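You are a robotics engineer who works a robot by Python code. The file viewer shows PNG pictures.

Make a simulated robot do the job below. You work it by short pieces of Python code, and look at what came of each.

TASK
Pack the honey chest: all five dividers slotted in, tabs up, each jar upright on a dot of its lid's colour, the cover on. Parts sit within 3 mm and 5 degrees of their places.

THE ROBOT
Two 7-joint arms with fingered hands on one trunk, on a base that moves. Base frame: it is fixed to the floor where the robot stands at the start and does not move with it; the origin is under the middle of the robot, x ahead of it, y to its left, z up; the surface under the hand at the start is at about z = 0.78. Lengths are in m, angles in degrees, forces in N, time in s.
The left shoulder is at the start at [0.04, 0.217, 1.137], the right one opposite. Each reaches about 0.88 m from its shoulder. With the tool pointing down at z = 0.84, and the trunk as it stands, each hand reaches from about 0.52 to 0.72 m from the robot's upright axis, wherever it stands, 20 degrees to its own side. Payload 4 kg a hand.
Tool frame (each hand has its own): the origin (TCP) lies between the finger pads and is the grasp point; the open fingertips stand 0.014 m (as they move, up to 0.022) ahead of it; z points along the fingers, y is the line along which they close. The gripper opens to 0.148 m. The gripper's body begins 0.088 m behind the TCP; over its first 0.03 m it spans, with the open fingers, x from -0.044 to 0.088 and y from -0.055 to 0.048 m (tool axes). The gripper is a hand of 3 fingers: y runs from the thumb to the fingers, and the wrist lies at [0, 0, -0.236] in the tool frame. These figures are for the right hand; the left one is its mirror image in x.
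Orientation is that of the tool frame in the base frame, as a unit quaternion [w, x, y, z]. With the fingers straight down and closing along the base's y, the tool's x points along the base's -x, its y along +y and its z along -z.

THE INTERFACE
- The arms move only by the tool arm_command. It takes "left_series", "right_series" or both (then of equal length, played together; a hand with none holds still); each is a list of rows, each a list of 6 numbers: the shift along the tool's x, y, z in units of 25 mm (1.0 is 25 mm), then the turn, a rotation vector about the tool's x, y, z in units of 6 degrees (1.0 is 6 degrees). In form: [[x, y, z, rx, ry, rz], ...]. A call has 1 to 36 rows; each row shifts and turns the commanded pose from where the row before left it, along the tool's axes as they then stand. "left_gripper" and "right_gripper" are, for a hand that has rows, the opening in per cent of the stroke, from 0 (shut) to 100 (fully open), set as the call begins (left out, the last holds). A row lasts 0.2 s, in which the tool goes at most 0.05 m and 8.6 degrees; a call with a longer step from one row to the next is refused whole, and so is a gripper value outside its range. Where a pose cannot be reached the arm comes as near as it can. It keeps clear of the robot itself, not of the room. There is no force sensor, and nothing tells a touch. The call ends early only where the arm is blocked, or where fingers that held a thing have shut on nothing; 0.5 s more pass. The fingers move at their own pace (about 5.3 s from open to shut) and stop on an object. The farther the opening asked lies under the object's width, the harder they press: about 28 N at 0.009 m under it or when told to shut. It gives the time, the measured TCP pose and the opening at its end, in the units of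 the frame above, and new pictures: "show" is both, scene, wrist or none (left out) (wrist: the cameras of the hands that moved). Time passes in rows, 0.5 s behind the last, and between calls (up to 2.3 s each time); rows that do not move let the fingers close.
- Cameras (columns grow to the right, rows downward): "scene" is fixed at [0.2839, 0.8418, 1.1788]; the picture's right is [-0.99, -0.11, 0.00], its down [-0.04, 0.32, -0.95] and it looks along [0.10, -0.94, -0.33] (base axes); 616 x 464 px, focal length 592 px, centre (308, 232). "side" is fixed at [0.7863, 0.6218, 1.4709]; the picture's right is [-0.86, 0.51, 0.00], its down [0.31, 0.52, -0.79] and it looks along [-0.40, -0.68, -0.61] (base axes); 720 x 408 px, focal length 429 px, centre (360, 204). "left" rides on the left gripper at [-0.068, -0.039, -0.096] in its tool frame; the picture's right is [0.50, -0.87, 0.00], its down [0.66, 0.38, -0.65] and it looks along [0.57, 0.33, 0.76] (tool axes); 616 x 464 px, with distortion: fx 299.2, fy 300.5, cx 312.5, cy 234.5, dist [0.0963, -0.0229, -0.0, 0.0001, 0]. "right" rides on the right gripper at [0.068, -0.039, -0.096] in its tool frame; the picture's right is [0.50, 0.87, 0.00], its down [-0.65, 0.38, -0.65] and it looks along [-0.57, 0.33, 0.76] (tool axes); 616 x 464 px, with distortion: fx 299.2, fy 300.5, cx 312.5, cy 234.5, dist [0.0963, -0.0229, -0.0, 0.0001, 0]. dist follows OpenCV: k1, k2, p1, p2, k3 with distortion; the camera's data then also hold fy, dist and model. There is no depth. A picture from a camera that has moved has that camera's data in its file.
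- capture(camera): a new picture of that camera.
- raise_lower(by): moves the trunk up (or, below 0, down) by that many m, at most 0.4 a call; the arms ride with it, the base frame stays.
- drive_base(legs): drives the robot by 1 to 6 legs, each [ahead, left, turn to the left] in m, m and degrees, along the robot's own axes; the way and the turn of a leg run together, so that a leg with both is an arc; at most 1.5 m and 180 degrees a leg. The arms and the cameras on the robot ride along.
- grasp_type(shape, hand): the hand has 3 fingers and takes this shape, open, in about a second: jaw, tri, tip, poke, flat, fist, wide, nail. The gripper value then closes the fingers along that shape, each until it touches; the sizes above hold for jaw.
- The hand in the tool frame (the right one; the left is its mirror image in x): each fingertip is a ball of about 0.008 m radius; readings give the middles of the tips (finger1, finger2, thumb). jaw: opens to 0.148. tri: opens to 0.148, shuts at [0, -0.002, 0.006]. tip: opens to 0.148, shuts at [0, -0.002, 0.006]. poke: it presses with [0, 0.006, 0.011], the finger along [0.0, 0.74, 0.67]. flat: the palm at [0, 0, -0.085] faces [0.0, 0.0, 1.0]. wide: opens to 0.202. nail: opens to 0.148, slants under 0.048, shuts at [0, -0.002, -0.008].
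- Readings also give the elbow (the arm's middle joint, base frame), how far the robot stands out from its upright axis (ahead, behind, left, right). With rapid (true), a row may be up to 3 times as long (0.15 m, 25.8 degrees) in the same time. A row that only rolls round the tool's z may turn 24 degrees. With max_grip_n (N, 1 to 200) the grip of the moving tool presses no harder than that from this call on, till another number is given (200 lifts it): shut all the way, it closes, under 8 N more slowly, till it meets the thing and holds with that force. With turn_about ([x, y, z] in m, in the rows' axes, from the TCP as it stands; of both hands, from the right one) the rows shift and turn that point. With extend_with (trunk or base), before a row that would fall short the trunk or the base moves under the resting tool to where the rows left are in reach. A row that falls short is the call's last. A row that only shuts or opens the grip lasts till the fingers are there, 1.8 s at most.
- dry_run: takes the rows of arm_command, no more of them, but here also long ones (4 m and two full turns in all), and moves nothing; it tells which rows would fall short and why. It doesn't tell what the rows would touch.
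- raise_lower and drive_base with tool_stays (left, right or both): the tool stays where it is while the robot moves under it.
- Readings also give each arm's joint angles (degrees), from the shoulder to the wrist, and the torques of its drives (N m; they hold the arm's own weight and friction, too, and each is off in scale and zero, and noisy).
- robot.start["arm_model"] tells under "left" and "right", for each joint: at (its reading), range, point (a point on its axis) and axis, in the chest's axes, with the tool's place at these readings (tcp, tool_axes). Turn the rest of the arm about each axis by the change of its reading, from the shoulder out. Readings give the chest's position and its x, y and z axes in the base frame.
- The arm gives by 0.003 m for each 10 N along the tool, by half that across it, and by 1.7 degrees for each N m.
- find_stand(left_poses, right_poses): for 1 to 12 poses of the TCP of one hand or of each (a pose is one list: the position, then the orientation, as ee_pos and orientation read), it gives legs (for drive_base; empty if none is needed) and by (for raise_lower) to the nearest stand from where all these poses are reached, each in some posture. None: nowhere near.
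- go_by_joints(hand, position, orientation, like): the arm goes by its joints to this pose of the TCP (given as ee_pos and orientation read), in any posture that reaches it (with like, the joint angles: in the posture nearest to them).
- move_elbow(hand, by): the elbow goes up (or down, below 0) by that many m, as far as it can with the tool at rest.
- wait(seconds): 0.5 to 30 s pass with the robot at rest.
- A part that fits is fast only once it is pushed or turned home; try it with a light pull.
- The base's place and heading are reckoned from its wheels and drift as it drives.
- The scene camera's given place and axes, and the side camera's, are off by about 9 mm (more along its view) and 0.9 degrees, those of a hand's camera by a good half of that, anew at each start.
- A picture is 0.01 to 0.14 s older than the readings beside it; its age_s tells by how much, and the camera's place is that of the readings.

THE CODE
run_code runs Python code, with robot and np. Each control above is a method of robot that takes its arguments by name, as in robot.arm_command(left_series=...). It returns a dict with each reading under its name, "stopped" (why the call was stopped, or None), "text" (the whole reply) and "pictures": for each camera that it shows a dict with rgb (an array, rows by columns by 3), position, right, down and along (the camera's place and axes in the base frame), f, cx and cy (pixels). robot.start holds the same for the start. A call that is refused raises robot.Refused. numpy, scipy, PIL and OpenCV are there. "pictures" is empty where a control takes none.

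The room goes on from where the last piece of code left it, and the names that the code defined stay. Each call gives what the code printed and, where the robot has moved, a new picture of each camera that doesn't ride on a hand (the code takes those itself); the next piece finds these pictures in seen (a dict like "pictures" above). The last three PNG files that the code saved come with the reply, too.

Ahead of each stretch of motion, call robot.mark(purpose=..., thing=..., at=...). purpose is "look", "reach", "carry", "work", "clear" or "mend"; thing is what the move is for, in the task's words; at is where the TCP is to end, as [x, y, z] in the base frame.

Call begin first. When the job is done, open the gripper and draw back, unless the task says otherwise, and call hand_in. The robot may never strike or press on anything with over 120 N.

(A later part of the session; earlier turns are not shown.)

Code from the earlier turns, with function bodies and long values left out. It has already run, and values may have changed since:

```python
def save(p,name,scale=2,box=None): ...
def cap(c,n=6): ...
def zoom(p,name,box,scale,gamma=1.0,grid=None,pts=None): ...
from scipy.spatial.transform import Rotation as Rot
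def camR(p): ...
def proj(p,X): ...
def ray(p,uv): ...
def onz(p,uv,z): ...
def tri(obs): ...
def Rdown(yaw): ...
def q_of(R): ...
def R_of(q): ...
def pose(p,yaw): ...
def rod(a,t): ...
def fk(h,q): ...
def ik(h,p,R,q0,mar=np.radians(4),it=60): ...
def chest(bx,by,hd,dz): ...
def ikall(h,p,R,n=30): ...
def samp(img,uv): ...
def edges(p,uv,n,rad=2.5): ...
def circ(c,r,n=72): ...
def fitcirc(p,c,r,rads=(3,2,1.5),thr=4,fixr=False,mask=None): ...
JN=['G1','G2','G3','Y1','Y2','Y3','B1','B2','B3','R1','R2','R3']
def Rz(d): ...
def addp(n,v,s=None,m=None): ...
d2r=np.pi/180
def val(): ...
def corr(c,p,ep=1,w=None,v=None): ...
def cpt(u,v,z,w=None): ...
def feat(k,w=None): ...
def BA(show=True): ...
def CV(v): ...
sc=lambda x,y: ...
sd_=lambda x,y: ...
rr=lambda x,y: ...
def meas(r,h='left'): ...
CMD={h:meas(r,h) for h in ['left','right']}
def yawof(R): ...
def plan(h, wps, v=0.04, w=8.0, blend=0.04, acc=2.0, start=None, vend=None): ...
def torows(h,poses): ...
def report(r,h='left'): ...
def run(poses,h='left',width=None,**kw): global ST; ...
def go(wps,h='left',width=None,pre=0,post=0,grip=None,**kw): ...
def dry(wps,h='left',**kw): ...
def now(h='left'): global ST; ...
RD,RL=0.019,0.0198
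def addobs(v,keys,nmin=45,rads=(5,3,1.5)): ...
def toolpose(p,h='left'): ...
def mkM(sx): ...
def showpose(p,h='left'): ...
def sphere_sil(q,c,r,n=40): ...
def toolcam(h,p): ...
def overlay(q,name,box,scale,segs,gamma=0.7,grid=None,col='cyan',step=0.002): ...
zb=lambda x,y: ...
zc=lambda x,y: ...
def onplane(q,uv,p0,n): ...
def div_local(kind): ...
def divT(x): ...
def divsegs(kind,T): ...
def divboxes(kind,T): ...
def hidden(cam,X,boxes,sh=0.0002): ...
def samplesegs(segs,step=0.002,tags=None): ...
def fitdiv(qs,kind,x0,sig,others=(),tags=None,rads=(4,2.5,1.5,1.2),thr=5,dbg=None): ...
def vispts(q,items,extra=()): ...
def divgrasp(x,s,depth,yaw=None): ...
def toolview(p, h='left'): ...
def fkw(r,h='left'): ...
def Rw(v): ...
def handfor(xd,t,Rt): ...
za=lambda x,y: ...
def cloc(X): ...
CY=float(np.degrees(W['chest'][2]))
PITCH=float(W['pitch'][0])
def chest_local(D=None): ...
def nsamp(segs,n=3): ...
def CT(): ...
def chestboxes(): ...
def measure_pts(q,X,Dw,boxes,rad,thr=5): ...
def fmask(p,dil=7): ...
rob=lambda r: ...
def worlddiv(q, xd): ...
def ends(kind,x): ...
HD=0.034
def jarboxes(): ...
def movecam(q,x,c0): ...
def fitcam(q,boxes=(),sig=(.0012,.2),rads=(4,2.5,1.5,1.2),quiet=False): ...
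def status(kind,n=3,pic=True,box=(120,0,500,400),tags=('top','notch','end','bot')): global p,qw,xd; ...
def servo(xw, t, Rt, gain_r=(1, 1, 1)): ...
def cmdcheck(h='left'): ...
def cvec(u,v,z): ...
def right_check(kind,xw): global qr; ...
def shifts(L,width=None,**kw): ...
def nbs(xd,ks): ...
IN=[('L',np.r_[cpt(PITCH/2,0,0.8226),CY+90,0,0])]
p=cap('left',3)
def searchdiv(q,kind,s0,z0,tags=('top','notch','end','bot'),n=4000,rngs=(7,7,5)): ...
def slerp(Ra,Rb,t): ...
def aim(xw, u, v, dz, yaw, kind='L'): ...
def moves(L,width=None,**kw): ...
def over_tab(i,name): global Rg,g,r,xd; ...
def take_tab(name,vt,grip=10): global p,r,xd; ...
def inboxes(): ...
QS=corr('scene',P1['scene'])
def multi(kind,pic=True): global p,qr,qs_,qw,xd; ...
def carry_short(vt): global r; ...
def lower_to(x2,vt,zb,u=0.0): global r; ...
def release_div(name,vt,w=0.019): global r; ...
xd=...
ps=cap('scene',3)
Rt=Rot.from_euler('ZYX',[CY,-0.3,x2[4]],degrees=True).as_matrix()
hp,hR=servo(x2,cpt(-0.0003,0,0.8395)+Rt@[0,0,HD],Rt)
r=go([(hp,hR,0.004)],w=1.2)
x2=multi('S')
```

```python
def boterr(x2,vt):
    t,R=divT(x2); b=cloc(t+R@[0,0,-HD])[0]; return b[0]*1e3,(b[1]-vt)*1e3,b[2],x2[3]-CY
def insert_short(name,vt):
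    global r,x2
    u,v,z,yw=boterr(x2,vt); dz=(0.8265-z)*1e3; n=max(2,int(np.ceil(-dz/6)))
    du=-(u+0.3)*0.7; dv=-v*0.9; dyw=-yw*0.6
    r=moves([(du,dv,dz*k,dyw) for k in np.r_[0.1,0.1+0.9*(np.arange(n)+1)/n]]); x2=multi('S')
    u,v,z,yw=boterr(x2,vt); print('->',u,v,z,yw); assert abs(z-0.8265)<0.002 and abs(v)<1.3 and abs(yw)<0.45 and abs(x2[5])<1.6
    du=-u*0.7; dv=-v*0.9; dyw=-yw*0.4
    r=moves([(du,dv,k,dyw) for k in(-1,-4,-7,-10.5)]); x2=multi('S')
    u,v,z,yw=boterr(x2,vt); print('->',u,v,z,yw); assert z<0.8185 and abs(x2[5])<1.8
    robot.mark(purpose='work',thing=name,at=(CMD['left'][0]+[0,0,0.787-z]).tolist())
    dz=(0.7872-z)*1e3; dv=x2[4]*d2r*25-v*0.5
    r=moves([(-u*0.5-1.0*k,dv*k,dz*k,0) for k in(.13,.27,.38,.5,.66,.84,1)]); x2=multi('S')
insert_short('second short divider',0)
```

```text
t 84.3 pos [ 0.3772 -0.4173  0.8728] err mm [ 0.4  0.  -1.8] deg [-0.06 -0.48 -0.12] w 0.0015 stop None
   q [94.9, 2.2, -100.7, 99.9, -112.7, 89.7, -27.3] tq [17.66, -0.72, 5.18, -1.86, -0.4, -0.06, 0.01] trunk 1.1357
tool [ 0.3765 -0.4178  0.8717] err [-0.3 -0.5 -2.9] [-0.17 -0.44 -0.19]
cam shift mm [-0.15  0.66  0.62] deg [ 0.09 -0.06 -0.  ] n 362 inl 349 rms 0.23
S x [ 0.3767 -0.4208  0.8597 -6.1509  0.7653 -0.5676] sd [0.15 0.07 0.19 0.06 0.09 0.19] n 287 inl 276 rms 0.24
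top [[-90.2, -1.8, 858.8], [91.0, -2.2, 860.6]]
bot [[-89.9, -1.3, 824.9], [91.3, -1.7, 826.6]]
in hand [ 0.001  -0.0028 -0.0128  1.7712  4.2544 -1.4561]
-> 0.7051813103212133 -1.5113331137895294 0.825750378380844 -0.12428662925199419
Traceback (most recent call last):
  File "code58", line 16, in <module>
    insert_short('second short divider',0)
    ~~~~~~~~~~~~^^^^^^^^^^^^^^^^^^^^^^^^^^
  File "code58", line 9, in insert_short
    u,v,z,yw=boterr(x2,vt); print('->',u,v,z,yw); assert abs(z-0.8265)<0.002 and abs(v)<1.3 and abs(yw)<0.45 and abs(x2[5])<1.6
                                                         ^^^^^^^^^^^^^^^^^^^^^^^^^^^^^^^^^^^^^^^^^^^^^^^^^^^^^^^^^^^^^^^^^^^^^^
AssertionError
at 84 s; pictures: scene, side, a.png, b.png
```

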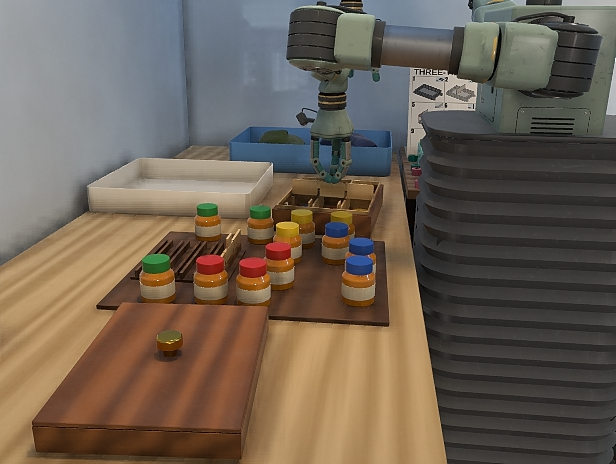

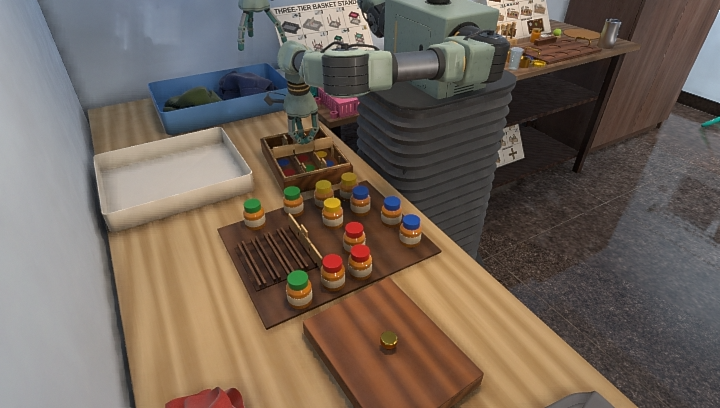

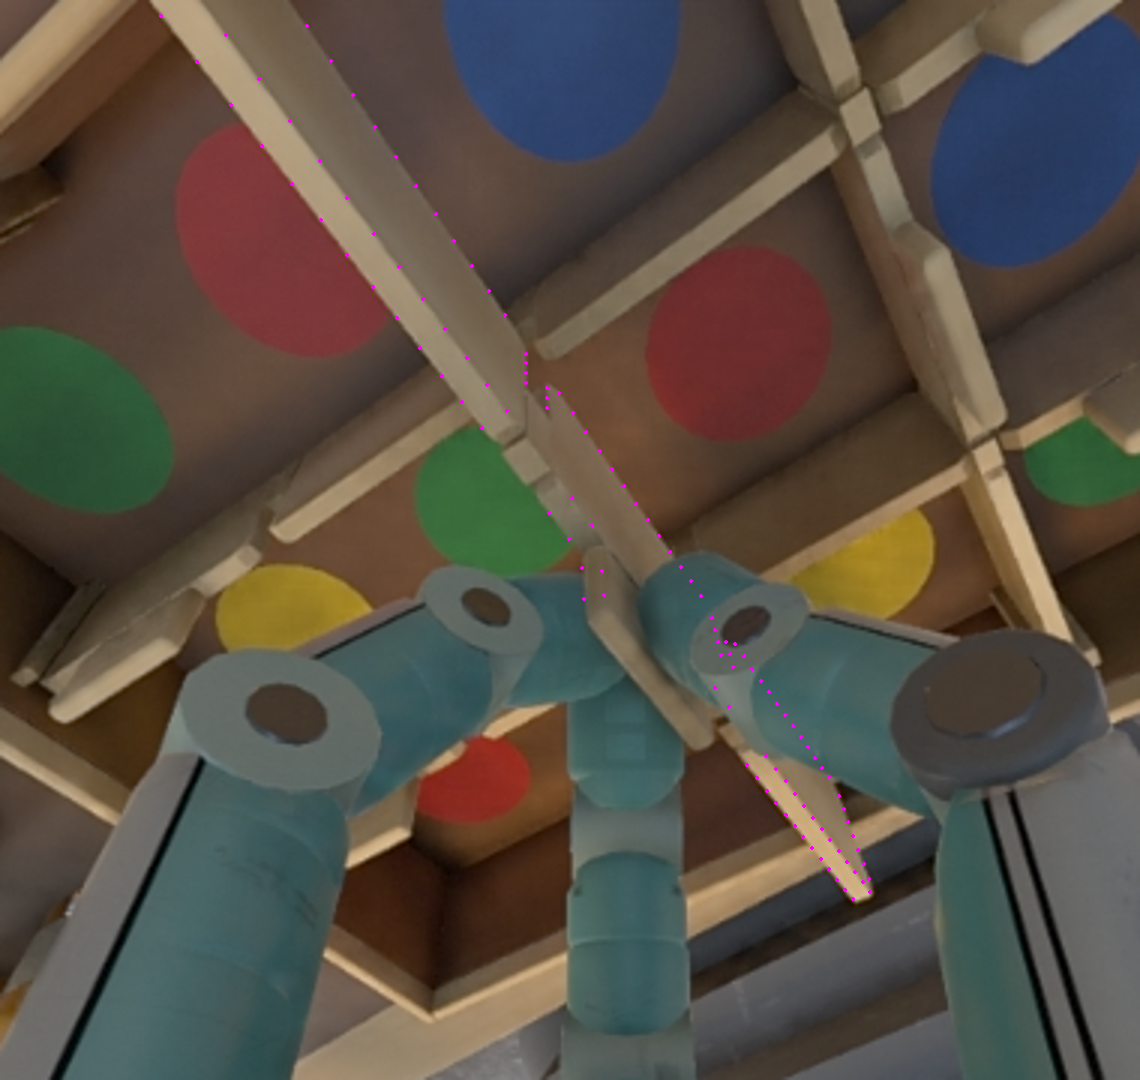

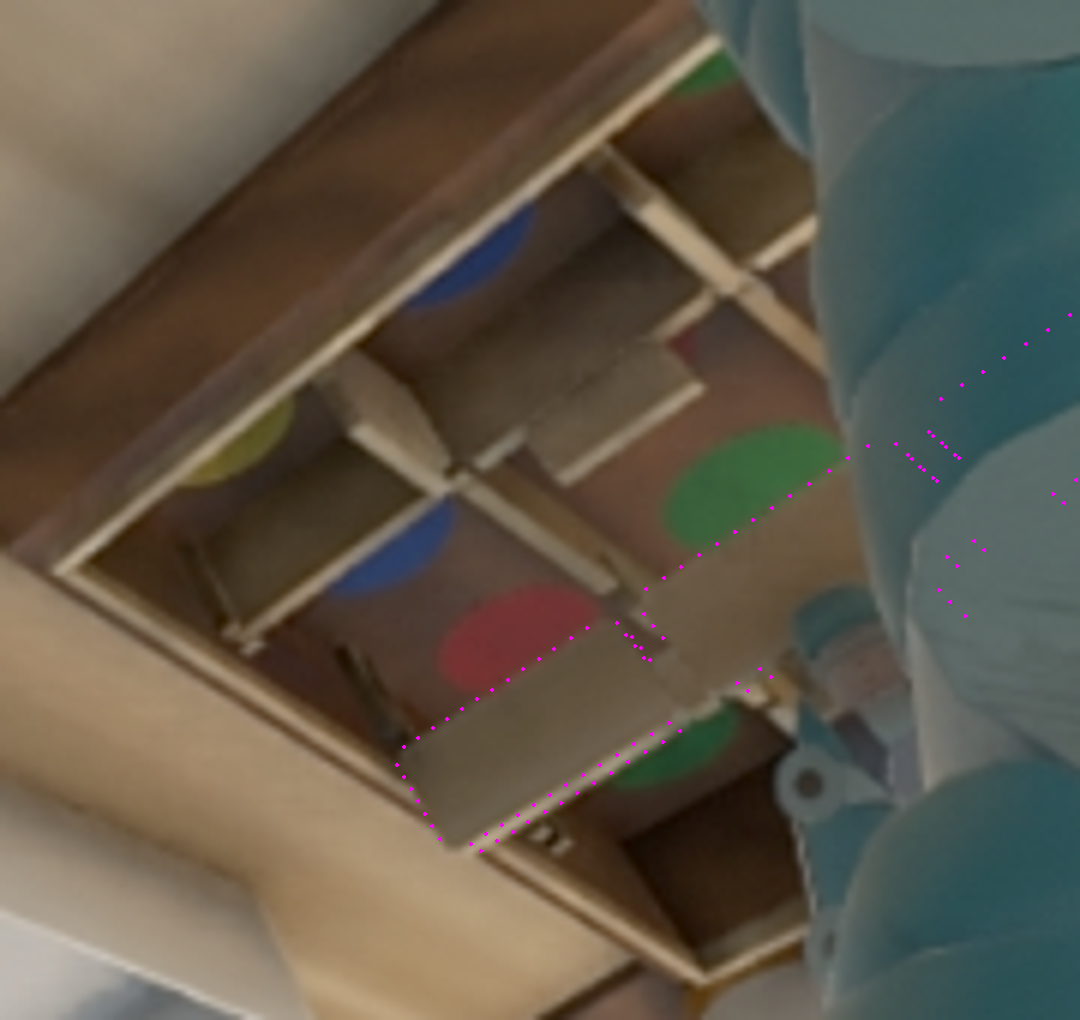

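```python
def finish_short(name,vt):
    global r,x2
    for it in range(2):
        u,v,z,yw=boterr(x2,vt); print('->',u,v,z,yw)
        if abs(v)+abs(yw)*1.58<0.9 and abs(u)<1.1: break
        r=moves([(-u*0.7,-v,-0.7,-yw*0.7)]); x2=multi('S')
    u,v,z,yw=boterr(x2,vt); assert abs(v)+abs(yw)*1.58<1.0
    du=-u*0.7; dv=-v*0.9; dyw=-yw*0.4
    r=moves([(du,dv,k,dyw) for k in(-1,-3.5,-6.5,-10)]); x2=multi('S')
    u,v,z,yw=boterr(x2,vt); print('->',u,v,z,yw); assert z<0.8185 and abs(x2[5])<1.8
    robot.mark(purpose='work',thing=name,at=(CMD['left'][0]+[0,0,0.787-z]).tolist())
    dz=(0.7872-z)*1e3; dv=x2[4]*d2r*25-v*0.5
    r=moves([(-u*0.5-1.0*k,dv*min(1,2*k),dz*k,0) for k in(.13,.27,.38,.5,.66,.84,1)]); x2=multi('S')
finish_short('second short divider',0)
```

```text
-> 0.7051813103212133 -1.5113331137895294 0.825750378380844 -0.12428662925199419
t 85.1 pos [ 0.376  -0.4152  0.8711] err mm [-0.5  0.6 -2.8] deg [-0.06 -0.48 -0.21] w 0.0015 stop None
   q [94.8, 2.6, -100.8, 100.4, -112.8, 89.6, -27.2] tq [17.79, 0.01, 5.69, -1.14, -0.32, -0.19, 0.07] trunk 1.1357
tool [ 0.3762 -0.4166  0.872 ] err [-0.2 -0.8 -1.9] [-0.07 -0.43 -0.32]
cam shift mm [-0.34  1.62 -0.31] deg [-0.   -0.07  0.01] n 360 inl 344 rms 0.25
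S x [ 0.3761 -0.4185  0.859  -6.1865  0.79   -0.5879] sd [0.15 0.07 0.19 0.06 0.09 0.19] n 284 inl 274 rms 0.22
top [[-91.1, 0.5, 858.0], [90.1, -0.1, 859.9]]
bot [[-90.7, 0.9, 824.0], [90.5, 0.4, 825.9]]
in hand [ 0.0009 -0.0027 -0.0129  1.7717  4.2683 -1.4625]
-> -0.1196621745305245 0.6661484042069644 0.8249735268918175 -0.15996301035081917
t 85.5 pos [ 0.376  -0.4151  0.8708] err mm [-0.5  1.3 -2.4] deg [-0.05 -0.36 -0.1 ] w 0.0015 stop None
   q [94.8, 2.6, -100.8, 100.4, -112.9, 89.6, -26.8] tq [16.65, -0.02, 5.97, -2.16, -0.33, 0.06, 0.09] trunk 1.1357
tool [ 0.3771 -0.4158  0.8718] err [ 0.7  0.7 -1.4] [-0.09 -0.35  0.06]
cam shift mm [-1.19  0.9  -0.33] deg [ 0.06 -0.09 -0.06] n 354 inl 345 rms 0.21
S x [ 0.3761 -0.4184  0.8587 -5.7705  0.8014 -0.5381] sd [0.16 0.07 0.2  0.06 0.09 0.2 ] n 278 inl 267 rms 0.21
top [[-91.0, -0.1, 857.9], [90.1, 0.7, 859.6]]
bot [[-90.7, 0.4, 823.9], [90.5, 1.2, 825.6]]
in hand [ 0.0008 -0.0027 -0.0129  1.7645  4.2476 -1.4808]
Traceback (most recent call last):
  File "code59", line 15, in <module>
    finish_short('second short divider',0)
    ~~~~~~~~~~~~^^^^^^^^^^^^^^^^^^^^^^^^^^
  File "code59", line 8, in finish_short
    u,v,z,yw=boterr(x2,vt); assert abs(v)+abs(yw)*1.58<1.0
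                                   ^^^^^^^^^^^^^^^^^^^^^^^
AssertionError
at 85 s; pictures: scene, side, a.png, b.png
```

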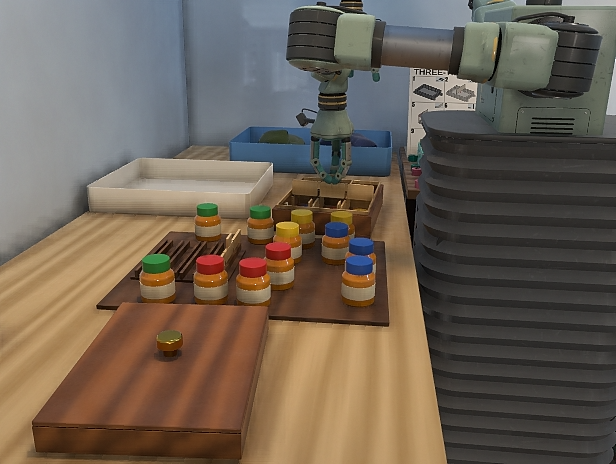

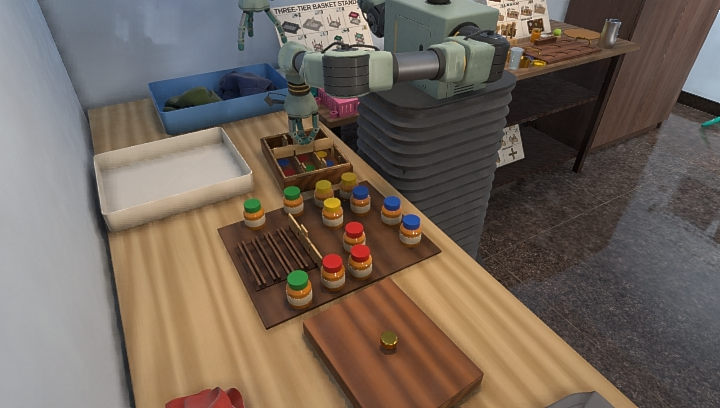

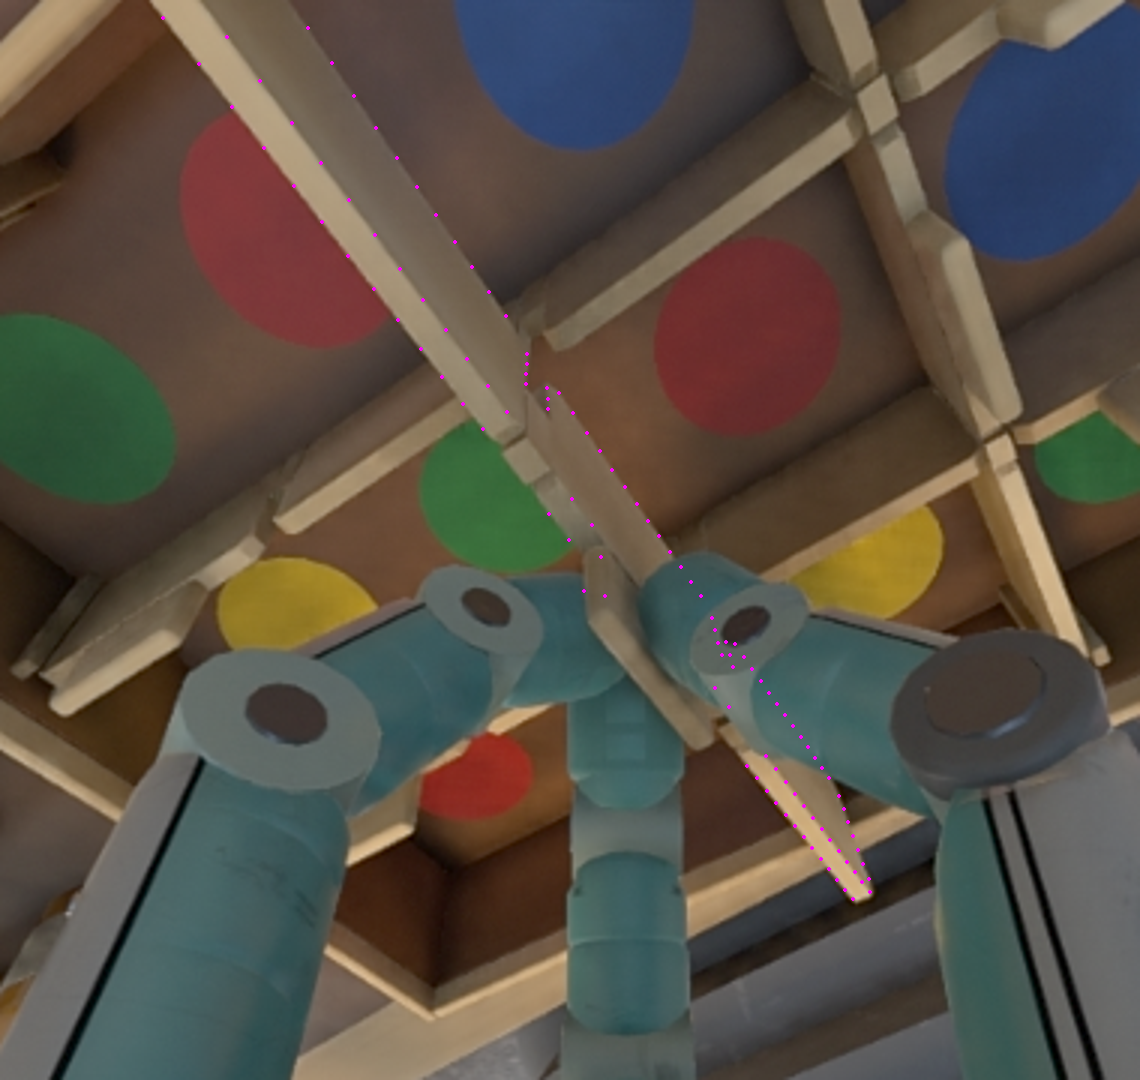

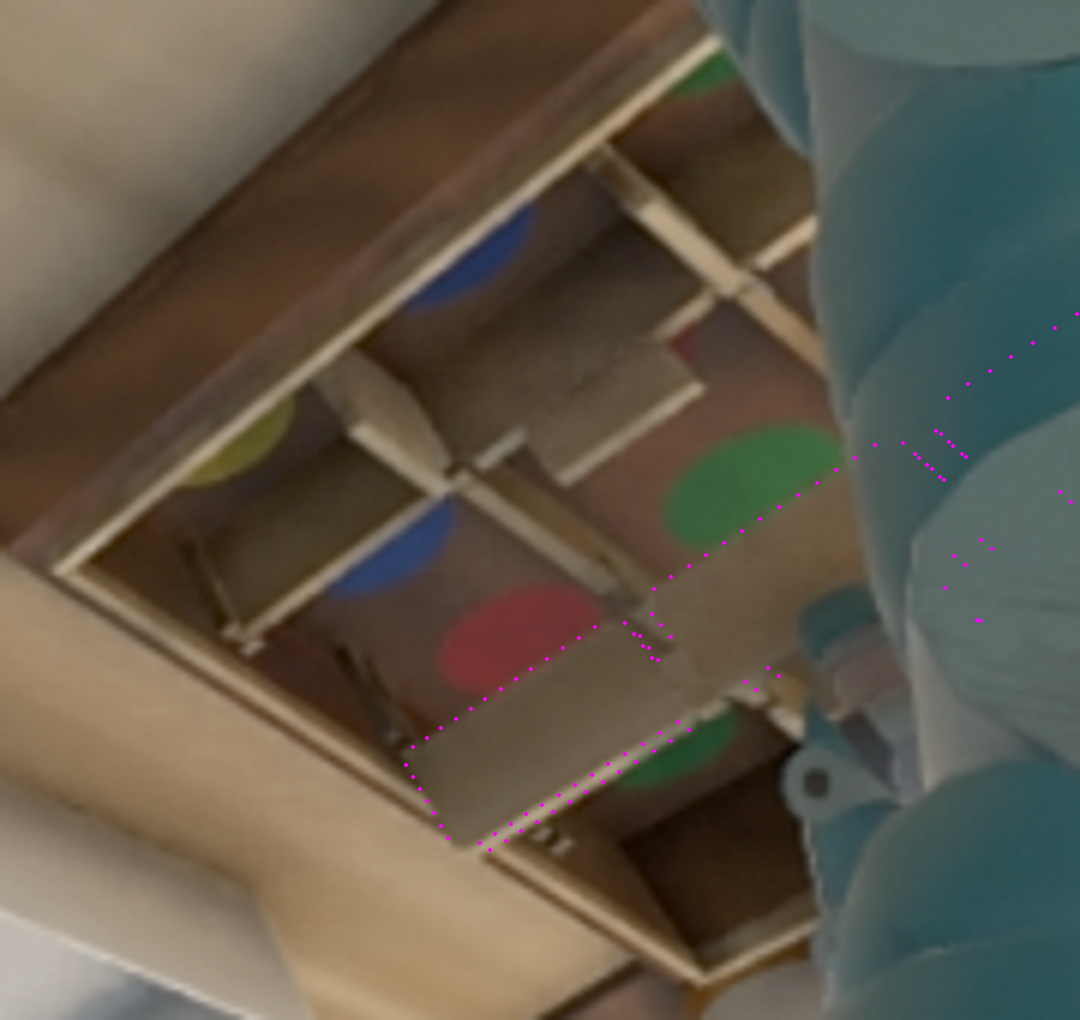

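```python
def push_home(name,vt):
    global r,x2
    u,v,z,yw=boterr(x2,vt); print('->',u,v,z,yw); assert z<0.8185 and abs(x2[5])<1.8
    robot.mark(purpose='work',thing=name,at=(CMD['left'][0]+[0,0,0.787-z]).tolist())
    dz=(0.7872-z)*1e3; dv=x2[4]*d2r*25-v*0.5
    r=moves([(-u*0.5-1.0*k,dv*min(1,2*k),dz*k,0) for k in(.13,.27,.38,.5,.66,.84,1)]); x2=multi('S')
r=moves([(0,-0.15,k,0) for k in(-1.5,-3.5,-6.5,-10)]); x2=multi('S')
push_home('second short divider',0)
```

```text
t 86.6 pos [ 0.3773 -0.4154  0.8614] err mm [ 0.9  1.2 -1.8] deg [ 0.06 -0.36  0.13] w 0.0015 stop None
   q [93.7, 2.4, -101.5, 100.1, -113.7, 88.9, -26.4] tq [17.23, -0.52, 5.05, -1.64, -0.37, -0.11, 0.05] trunk 1.1357
tool [ 0.3769 -0.4169  0.8606] err [ 0.4 -0.3 -2.6] [ 0.01 -0.37  0.18]
cam shift mm [-0.97  1.93  0.23] deg [-0.01 -0.02 -0.09] n 311 inl 308 rms 0.23
S x [ 0.376  -0.4186  0.8482 -5.8422  0.73   -0.8634] sd [0.16 0.07 0.19 0.05 0.09 0.17] n 286 inl 269 rms 0.23
top [[-91.1, -0.2, 846.8], [90.0, 0.4, 849.5]]
bot [[-90.6, 0.3, 812.8], [90.5, 0.8, 815.5]]
in hand [ 0.0007 -0.0028 -0.0129  1.5823  4.1581 -1.8407]
-> -0.04727384747250493 0.5565169704022501 0.8141616467710155 0.18433588103016163
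t 88.5 pos [ 0.3771 -0.4163  0.8353] err mm [ 1.6  0.2 -0.9] deg [-0.16 -0.23  0.13] w 0.0014 stop None
   q [91.2, 2.0, -103.3, 99.5, -115.8, 87.0, -25.3] tq [16.61, -1.34, 5.0, -0.63, 0.25, 0.01, 0.11] trunk 1.1357
tool [ 0.3764 -0.4163  0.8365] err [1.  0.2 0.3] [ 0.   -0.38  0.13]
cam shift mm [-0.87  0.96 -1.19] deg [-0.03 -0.04  0.01] n 254 inl 249 rms 0.26
S x [ 0.3757 -0.4189  0.8223 -5.9354  0.8751 -0.1706] sd [0.21 0.1  0.28 0.07 0.1  0.25] n 223 inl 221 rms 0.19
top [[-91.4, -0.3, 822.0], [89.8, -0.0, 822.6]]
bot [[-91.3, 0.2, 788.0], [89.9, 0.5, 788.6]]
in hand [ 0.0008 -0.0027 -0.0132  1.4877  4.3318 -1.1105]
at 88 s; pictures: scene, side, a.png, b.png
```

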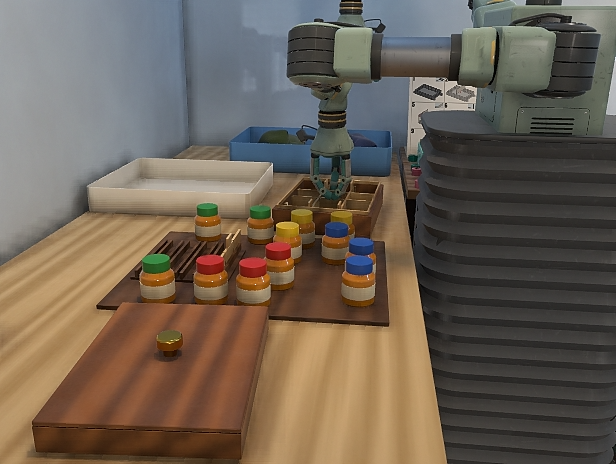

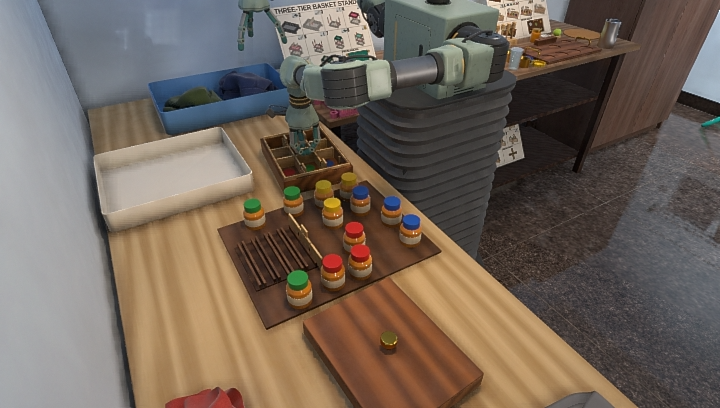

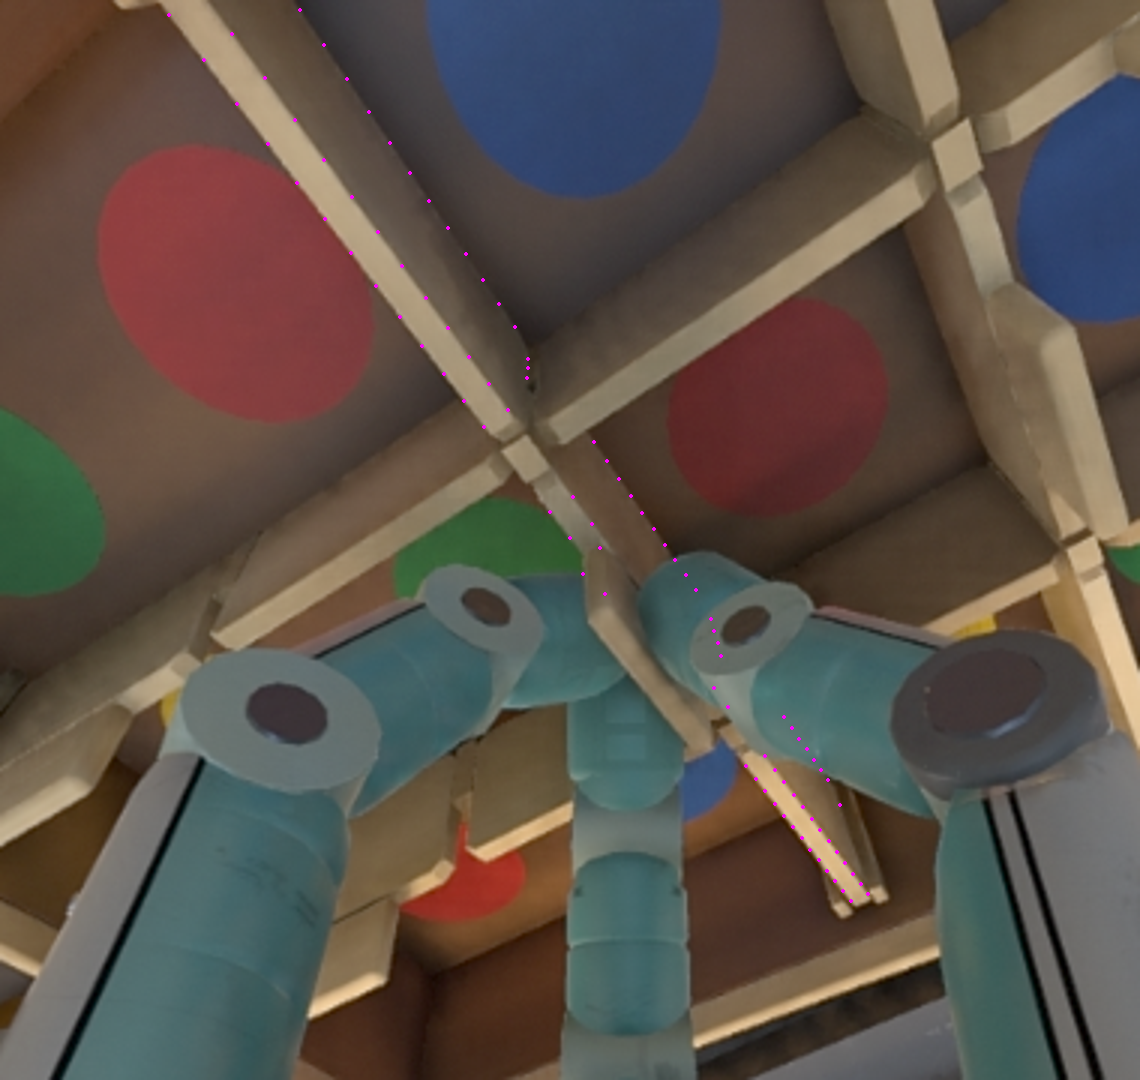

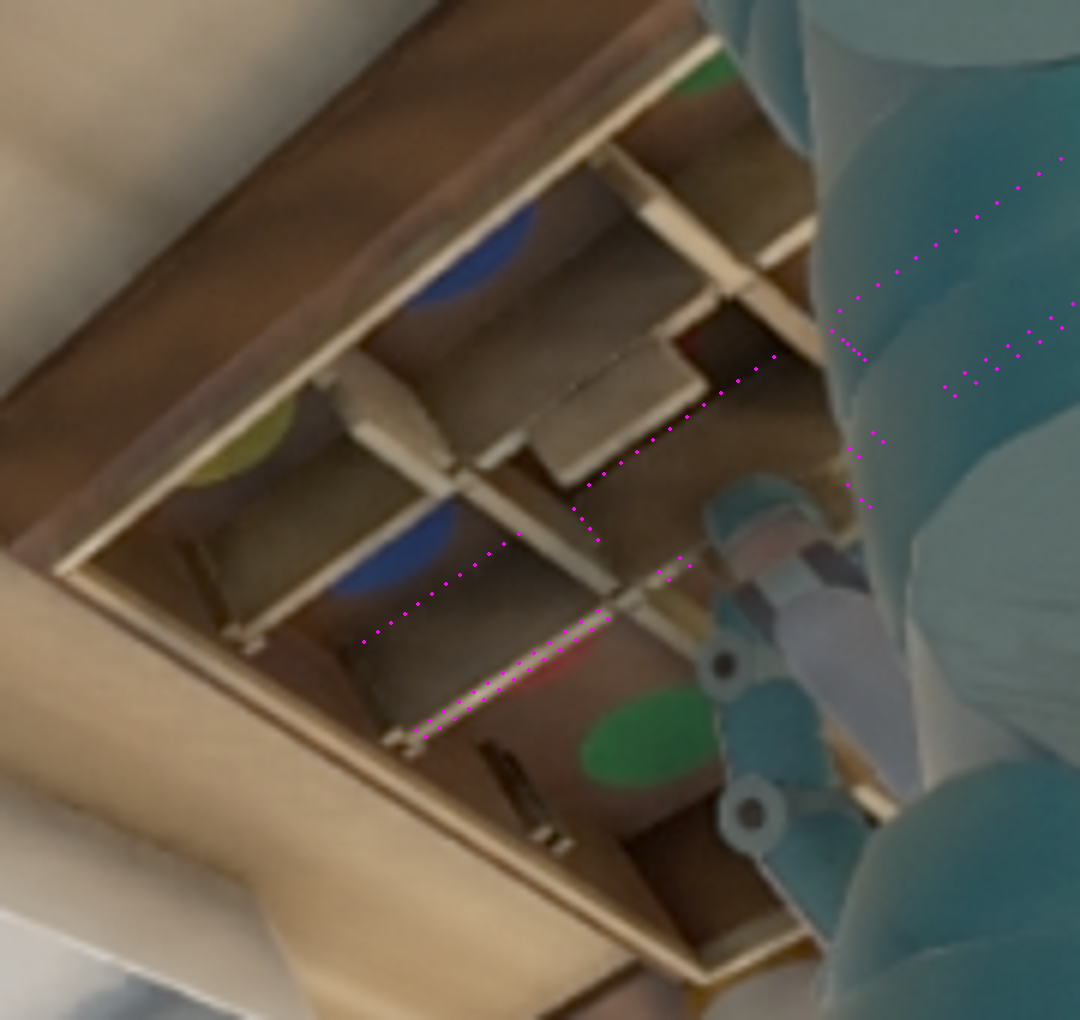

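```python
release_div('second short divider',0,0.021)
over_tab(5,'third short divider')
assert abs(xd[1]+0.003)<0.003 and abs(xd[3])<1
xd[2]+=0.001
take_tab('third short divider',PITCH)
xd=fitdiv([toolview(p)],'S',np.r_[xd[0],-0.0028,-0.015,xd[3:5],0],[.002,.002,.0005,1,2,.15],tags=('top','notch','end','bot'),rads=(3,2,1.5,1.2))
assert abs(xd[3])<5 and abs(xd[4])<7
xd[5]=-0.2; xd[4]+=0.4; xd[3]+=0.2
hp,hR=handfor(xd,cpt(0.0004,PITCH-0.0007,0.8445+HD),Rz(CY))
r=go([(np.r_[hp[:2],0.932],hR),(hp,hR,0.014)],blend=0.025)
x2=multi('S')
```

```text
t 90.1 pos [ 0.3754 -0.4164  0.8361] err mm [-0.1  0.1 -1.6] deg [-0.16 -0.23  0.13] w 0.0204 stop None
   q [91.3, 2.0, -103.2, 99.6, -115.7, 87.1, -25.3] tq [18.24, -0.52, 5.59, -1.04, -0.16, 0.11, 0.04] trunk 1.1357
t 95.0 pos [ 0.5259 -0.0757  0.8657] err mm [-1.9  2.3 -1.7] deg [-0.24 -0.24 -0.03] w 0.0204 stop None
   q [92.6, 41.3, -100.3, 88.5, -117.4, 97.0, 17.9] tq [17.51, -1.33, 5.89, -1.27, -0.27, 0.0, 0.04] trunk 1.135
tool [ 0.5269 -0.0758  0.8644] err [-1.   2.3 -3. ] [-0.38 -0.37 -0.06]
S x [-0.0021 -0.0018 -0.0369  0.2329 -0.2733  0.0211] sd [1.14 0.18 0.62 0.06 0.48 0.19] n 114 inl 113 rms 0.21
t 96.3 pos [ 0.5257 -0.0788  0.8471] err mm [-0.8  0.6  0. ] deg [-0.24 -0.24 -0.19] w 0.0204 stop None
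   q [90.4, 40.7, -100.2, 88.0, -118.2, 95.1, 19.0] tq [17.8, -0.81, 5.73, -1.37, -0.31, -0.17, 0.01] trunk 1.135
t 97.8 pos [ 0.5258 -0.0787  0.8469] err mm [-0.7  0.7 -0.2] deg [-0.24 -0.24 -0.03] w 0.0024 stop None
   q [90.3, 40.7, -100.2, 88.0, -118.2, 95.1, 19.1] tq [18.62, 0.24, 5.15, -0.99, -0.1, 0.18, 0.02] trunk 1.135
[[-0.0058, 0.0063, 0.0053], [0.0066, 0.0064, 0.0051], [-0.0001, -0.0092, 0.0058]]
t 99.7 pos [ 0.5209 -0.0858  0.9301] err mm [ 0.4  1.6 -2. ] deg [-0.24 -0.24 -0.03] w 0.0019 stop None
   q [99.8, 41.0, -99.8, 90.7, -115.4, 103.9, 16.8] tq [18.9, -1.82, 5.64, -2.1, -0.2, 0.12, 0.05] trunk 1.135
[[-0.0061, 0.0047, 0.0058], [0.0064, 0.0042, 0.0045], [-0.0005, -0.0103, 0.007]]
S x [ 0.0004 -0.0017 -0.019   0.974   3.8543  0.2914] sd [0.26 0.32 0.94 0.14 0.17 0.42] n 168 inl 160 rms 0.20
S x [ 0.0012 -0.0028 -0.0158  0.8385  4.2589 -0.0497] sd [0.21 0.15 0.45 0.05 0.11 0.14] n 165 inl 155 rms 0.29
t 103.8 pos [ 0.3826 -0.355   0.8938] err mm [-0.  -0.3 -0.2] deg [-0.19 -0.27  0.2 ] w 0.0028 stop None
   q [96.8, 13.2, -99.4, 109.7, -113.1, 89.9, -27.5] tq [17.76, 0.28, 5.16, -1.25, -0.35, -0.11, 0.0] trunk 1.1366
tool [ 0.3825 -0.3565  0.8929] err [-0.1 -1.8 -1.2] [-0.41 -0.3   0.19]
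cam shift mm [-0.53  1.72  0.09] deg [ 0.04 -0.03 -0.05] n 282 inl 282 rms 0.18
S x [ 0.3825 -0.3586  0.8754 -6.123  -1.1598 -0.7014] sd [0.16 0.08 0.25 0.05 0.09 0.22] n 251 inl 242 rms 0.22
top [[-91.0, 60.7, 874.3], [90.1, 60.4, 876.5]]
bot [[-90.6, 60.0, 840.3], [90.6, 59.7, 842.5]]
in hand [ 0.0009 -0.0022 -0.0178  0.7775  3.8288 -0.5093]
at 104 s; pictures: scene, side, a.png, b.png
```

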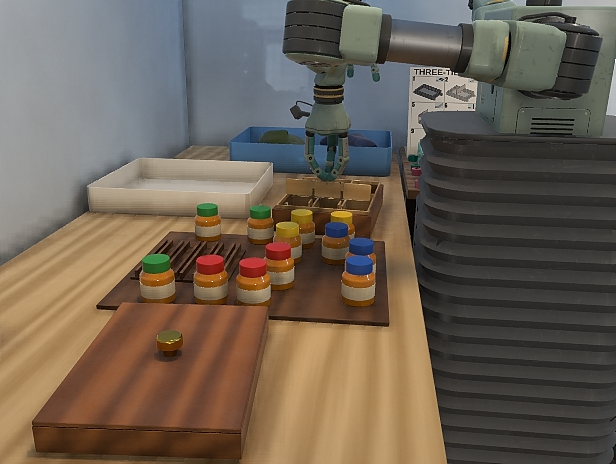

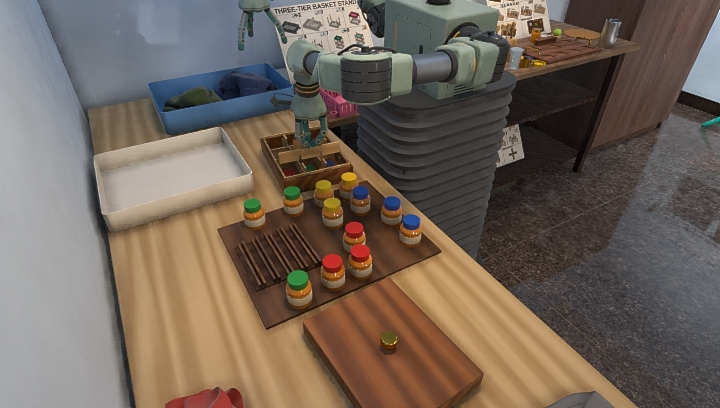

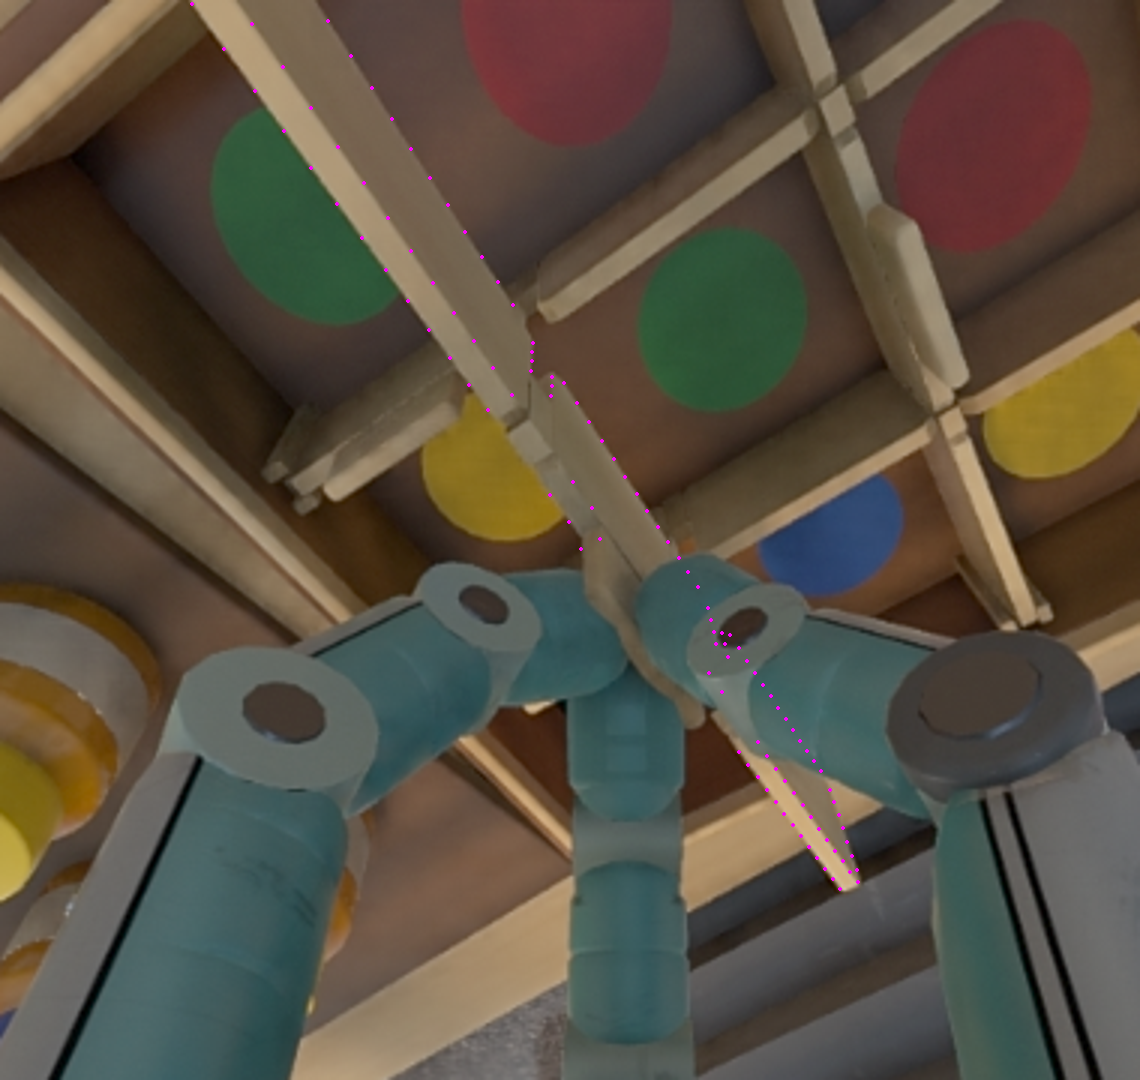

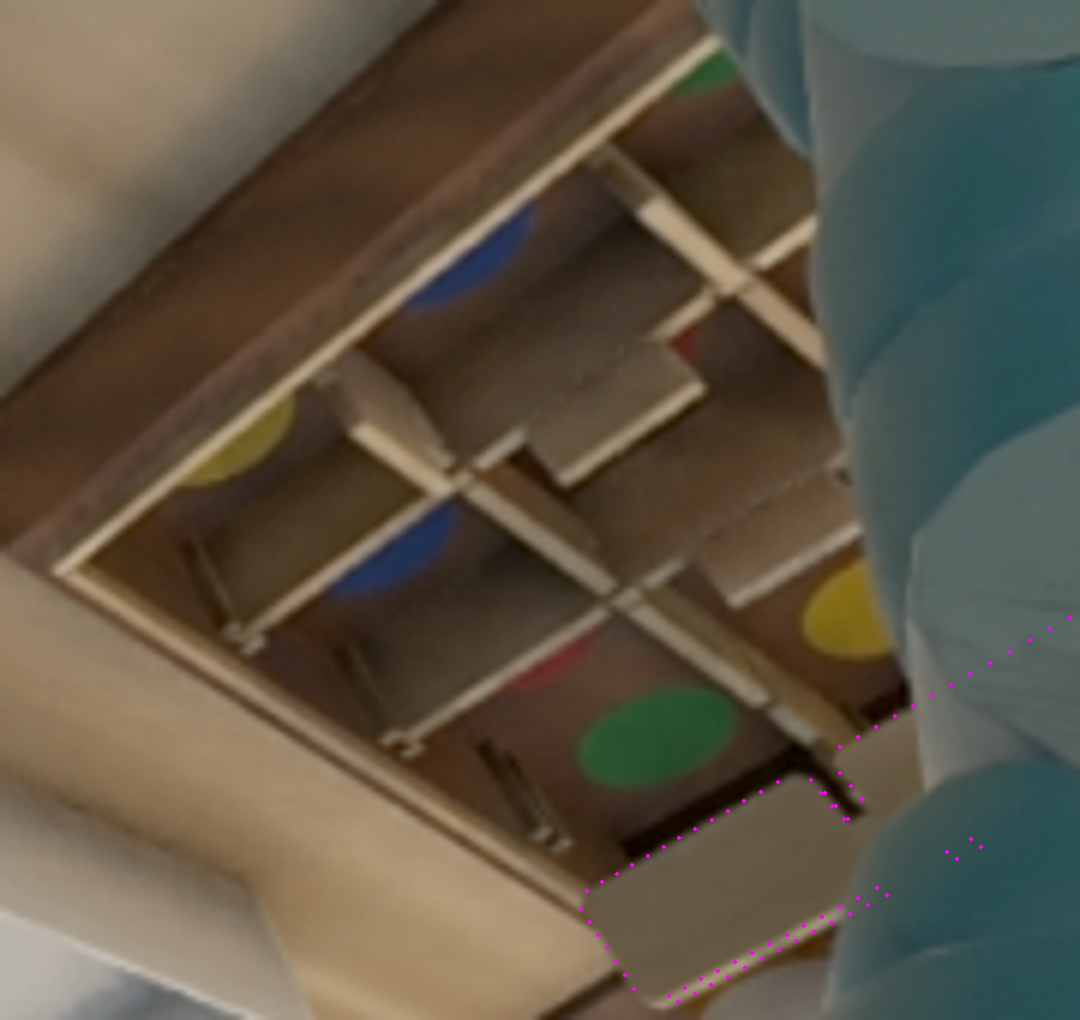

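```python
r=moves([(-0.3,1.3,-2,0),(-0.6,1.3,-8,0),(-0.7,1.3,-14.5,0)]); x2=multi('S')
u,v,z,yw=boterr(x2,PITCH); print(u,v,z,yw)
if abs(v)+abs(yw)*1.58<1.0 and abs(z-0.8265)<0.002:
    r=moves([(-u*0.6,-v*0.8,k,0) for k in(-1.5,-4,-7,-10.5)]); x2=multi('S')
    push_home('third short divider',PITCH)
```

```text
t 104.9 pos [ 0.385  -0.351   0.8798] err mm [2.9 2.3 0.3] deg [-0.31 -0.49  0.32] w 0.0031 stop None
   q [95.6, 13.7, -100.4, 110.0, -114.7, 88.8, -26.8] tq [14.42, -1.44, 3.57, 0.84, 0.95, 0.44, 0.0] trunk 1.1358
tool [ 0.3838 -0.3516  0.8794] err [ 1.7  1.7 -0.1] [-0.44 -0.53  0.45]
cam shift mm [0.21 0.21 0.11] deg [-0.01  0.03 -0.15] n 259 inl 257 rms 0.18
S x [ 0.3841 -0.3552  0.8624 -5.9691 -1.5154  3.7071] sd [0.16 0.07 0.24 0.05 0.1  0.23] n 252 inl 240 rms 0.23
top [[-89.6, 64.0, 868.2], [91.2, 64.2, 856.5]]
bot [[-91.8, 63.1, 834.3], [89.0, 63.3, 822.6]]
in hand [ 0.0004 -0.0022 -0.0174  1.1728  3.5506  4.0497]
-1.3622927782588687 2.1353565110833332 0.8284474592219127 0.05743192936669672
at 105 s; pictures: scene, side, a.png, b.png
```

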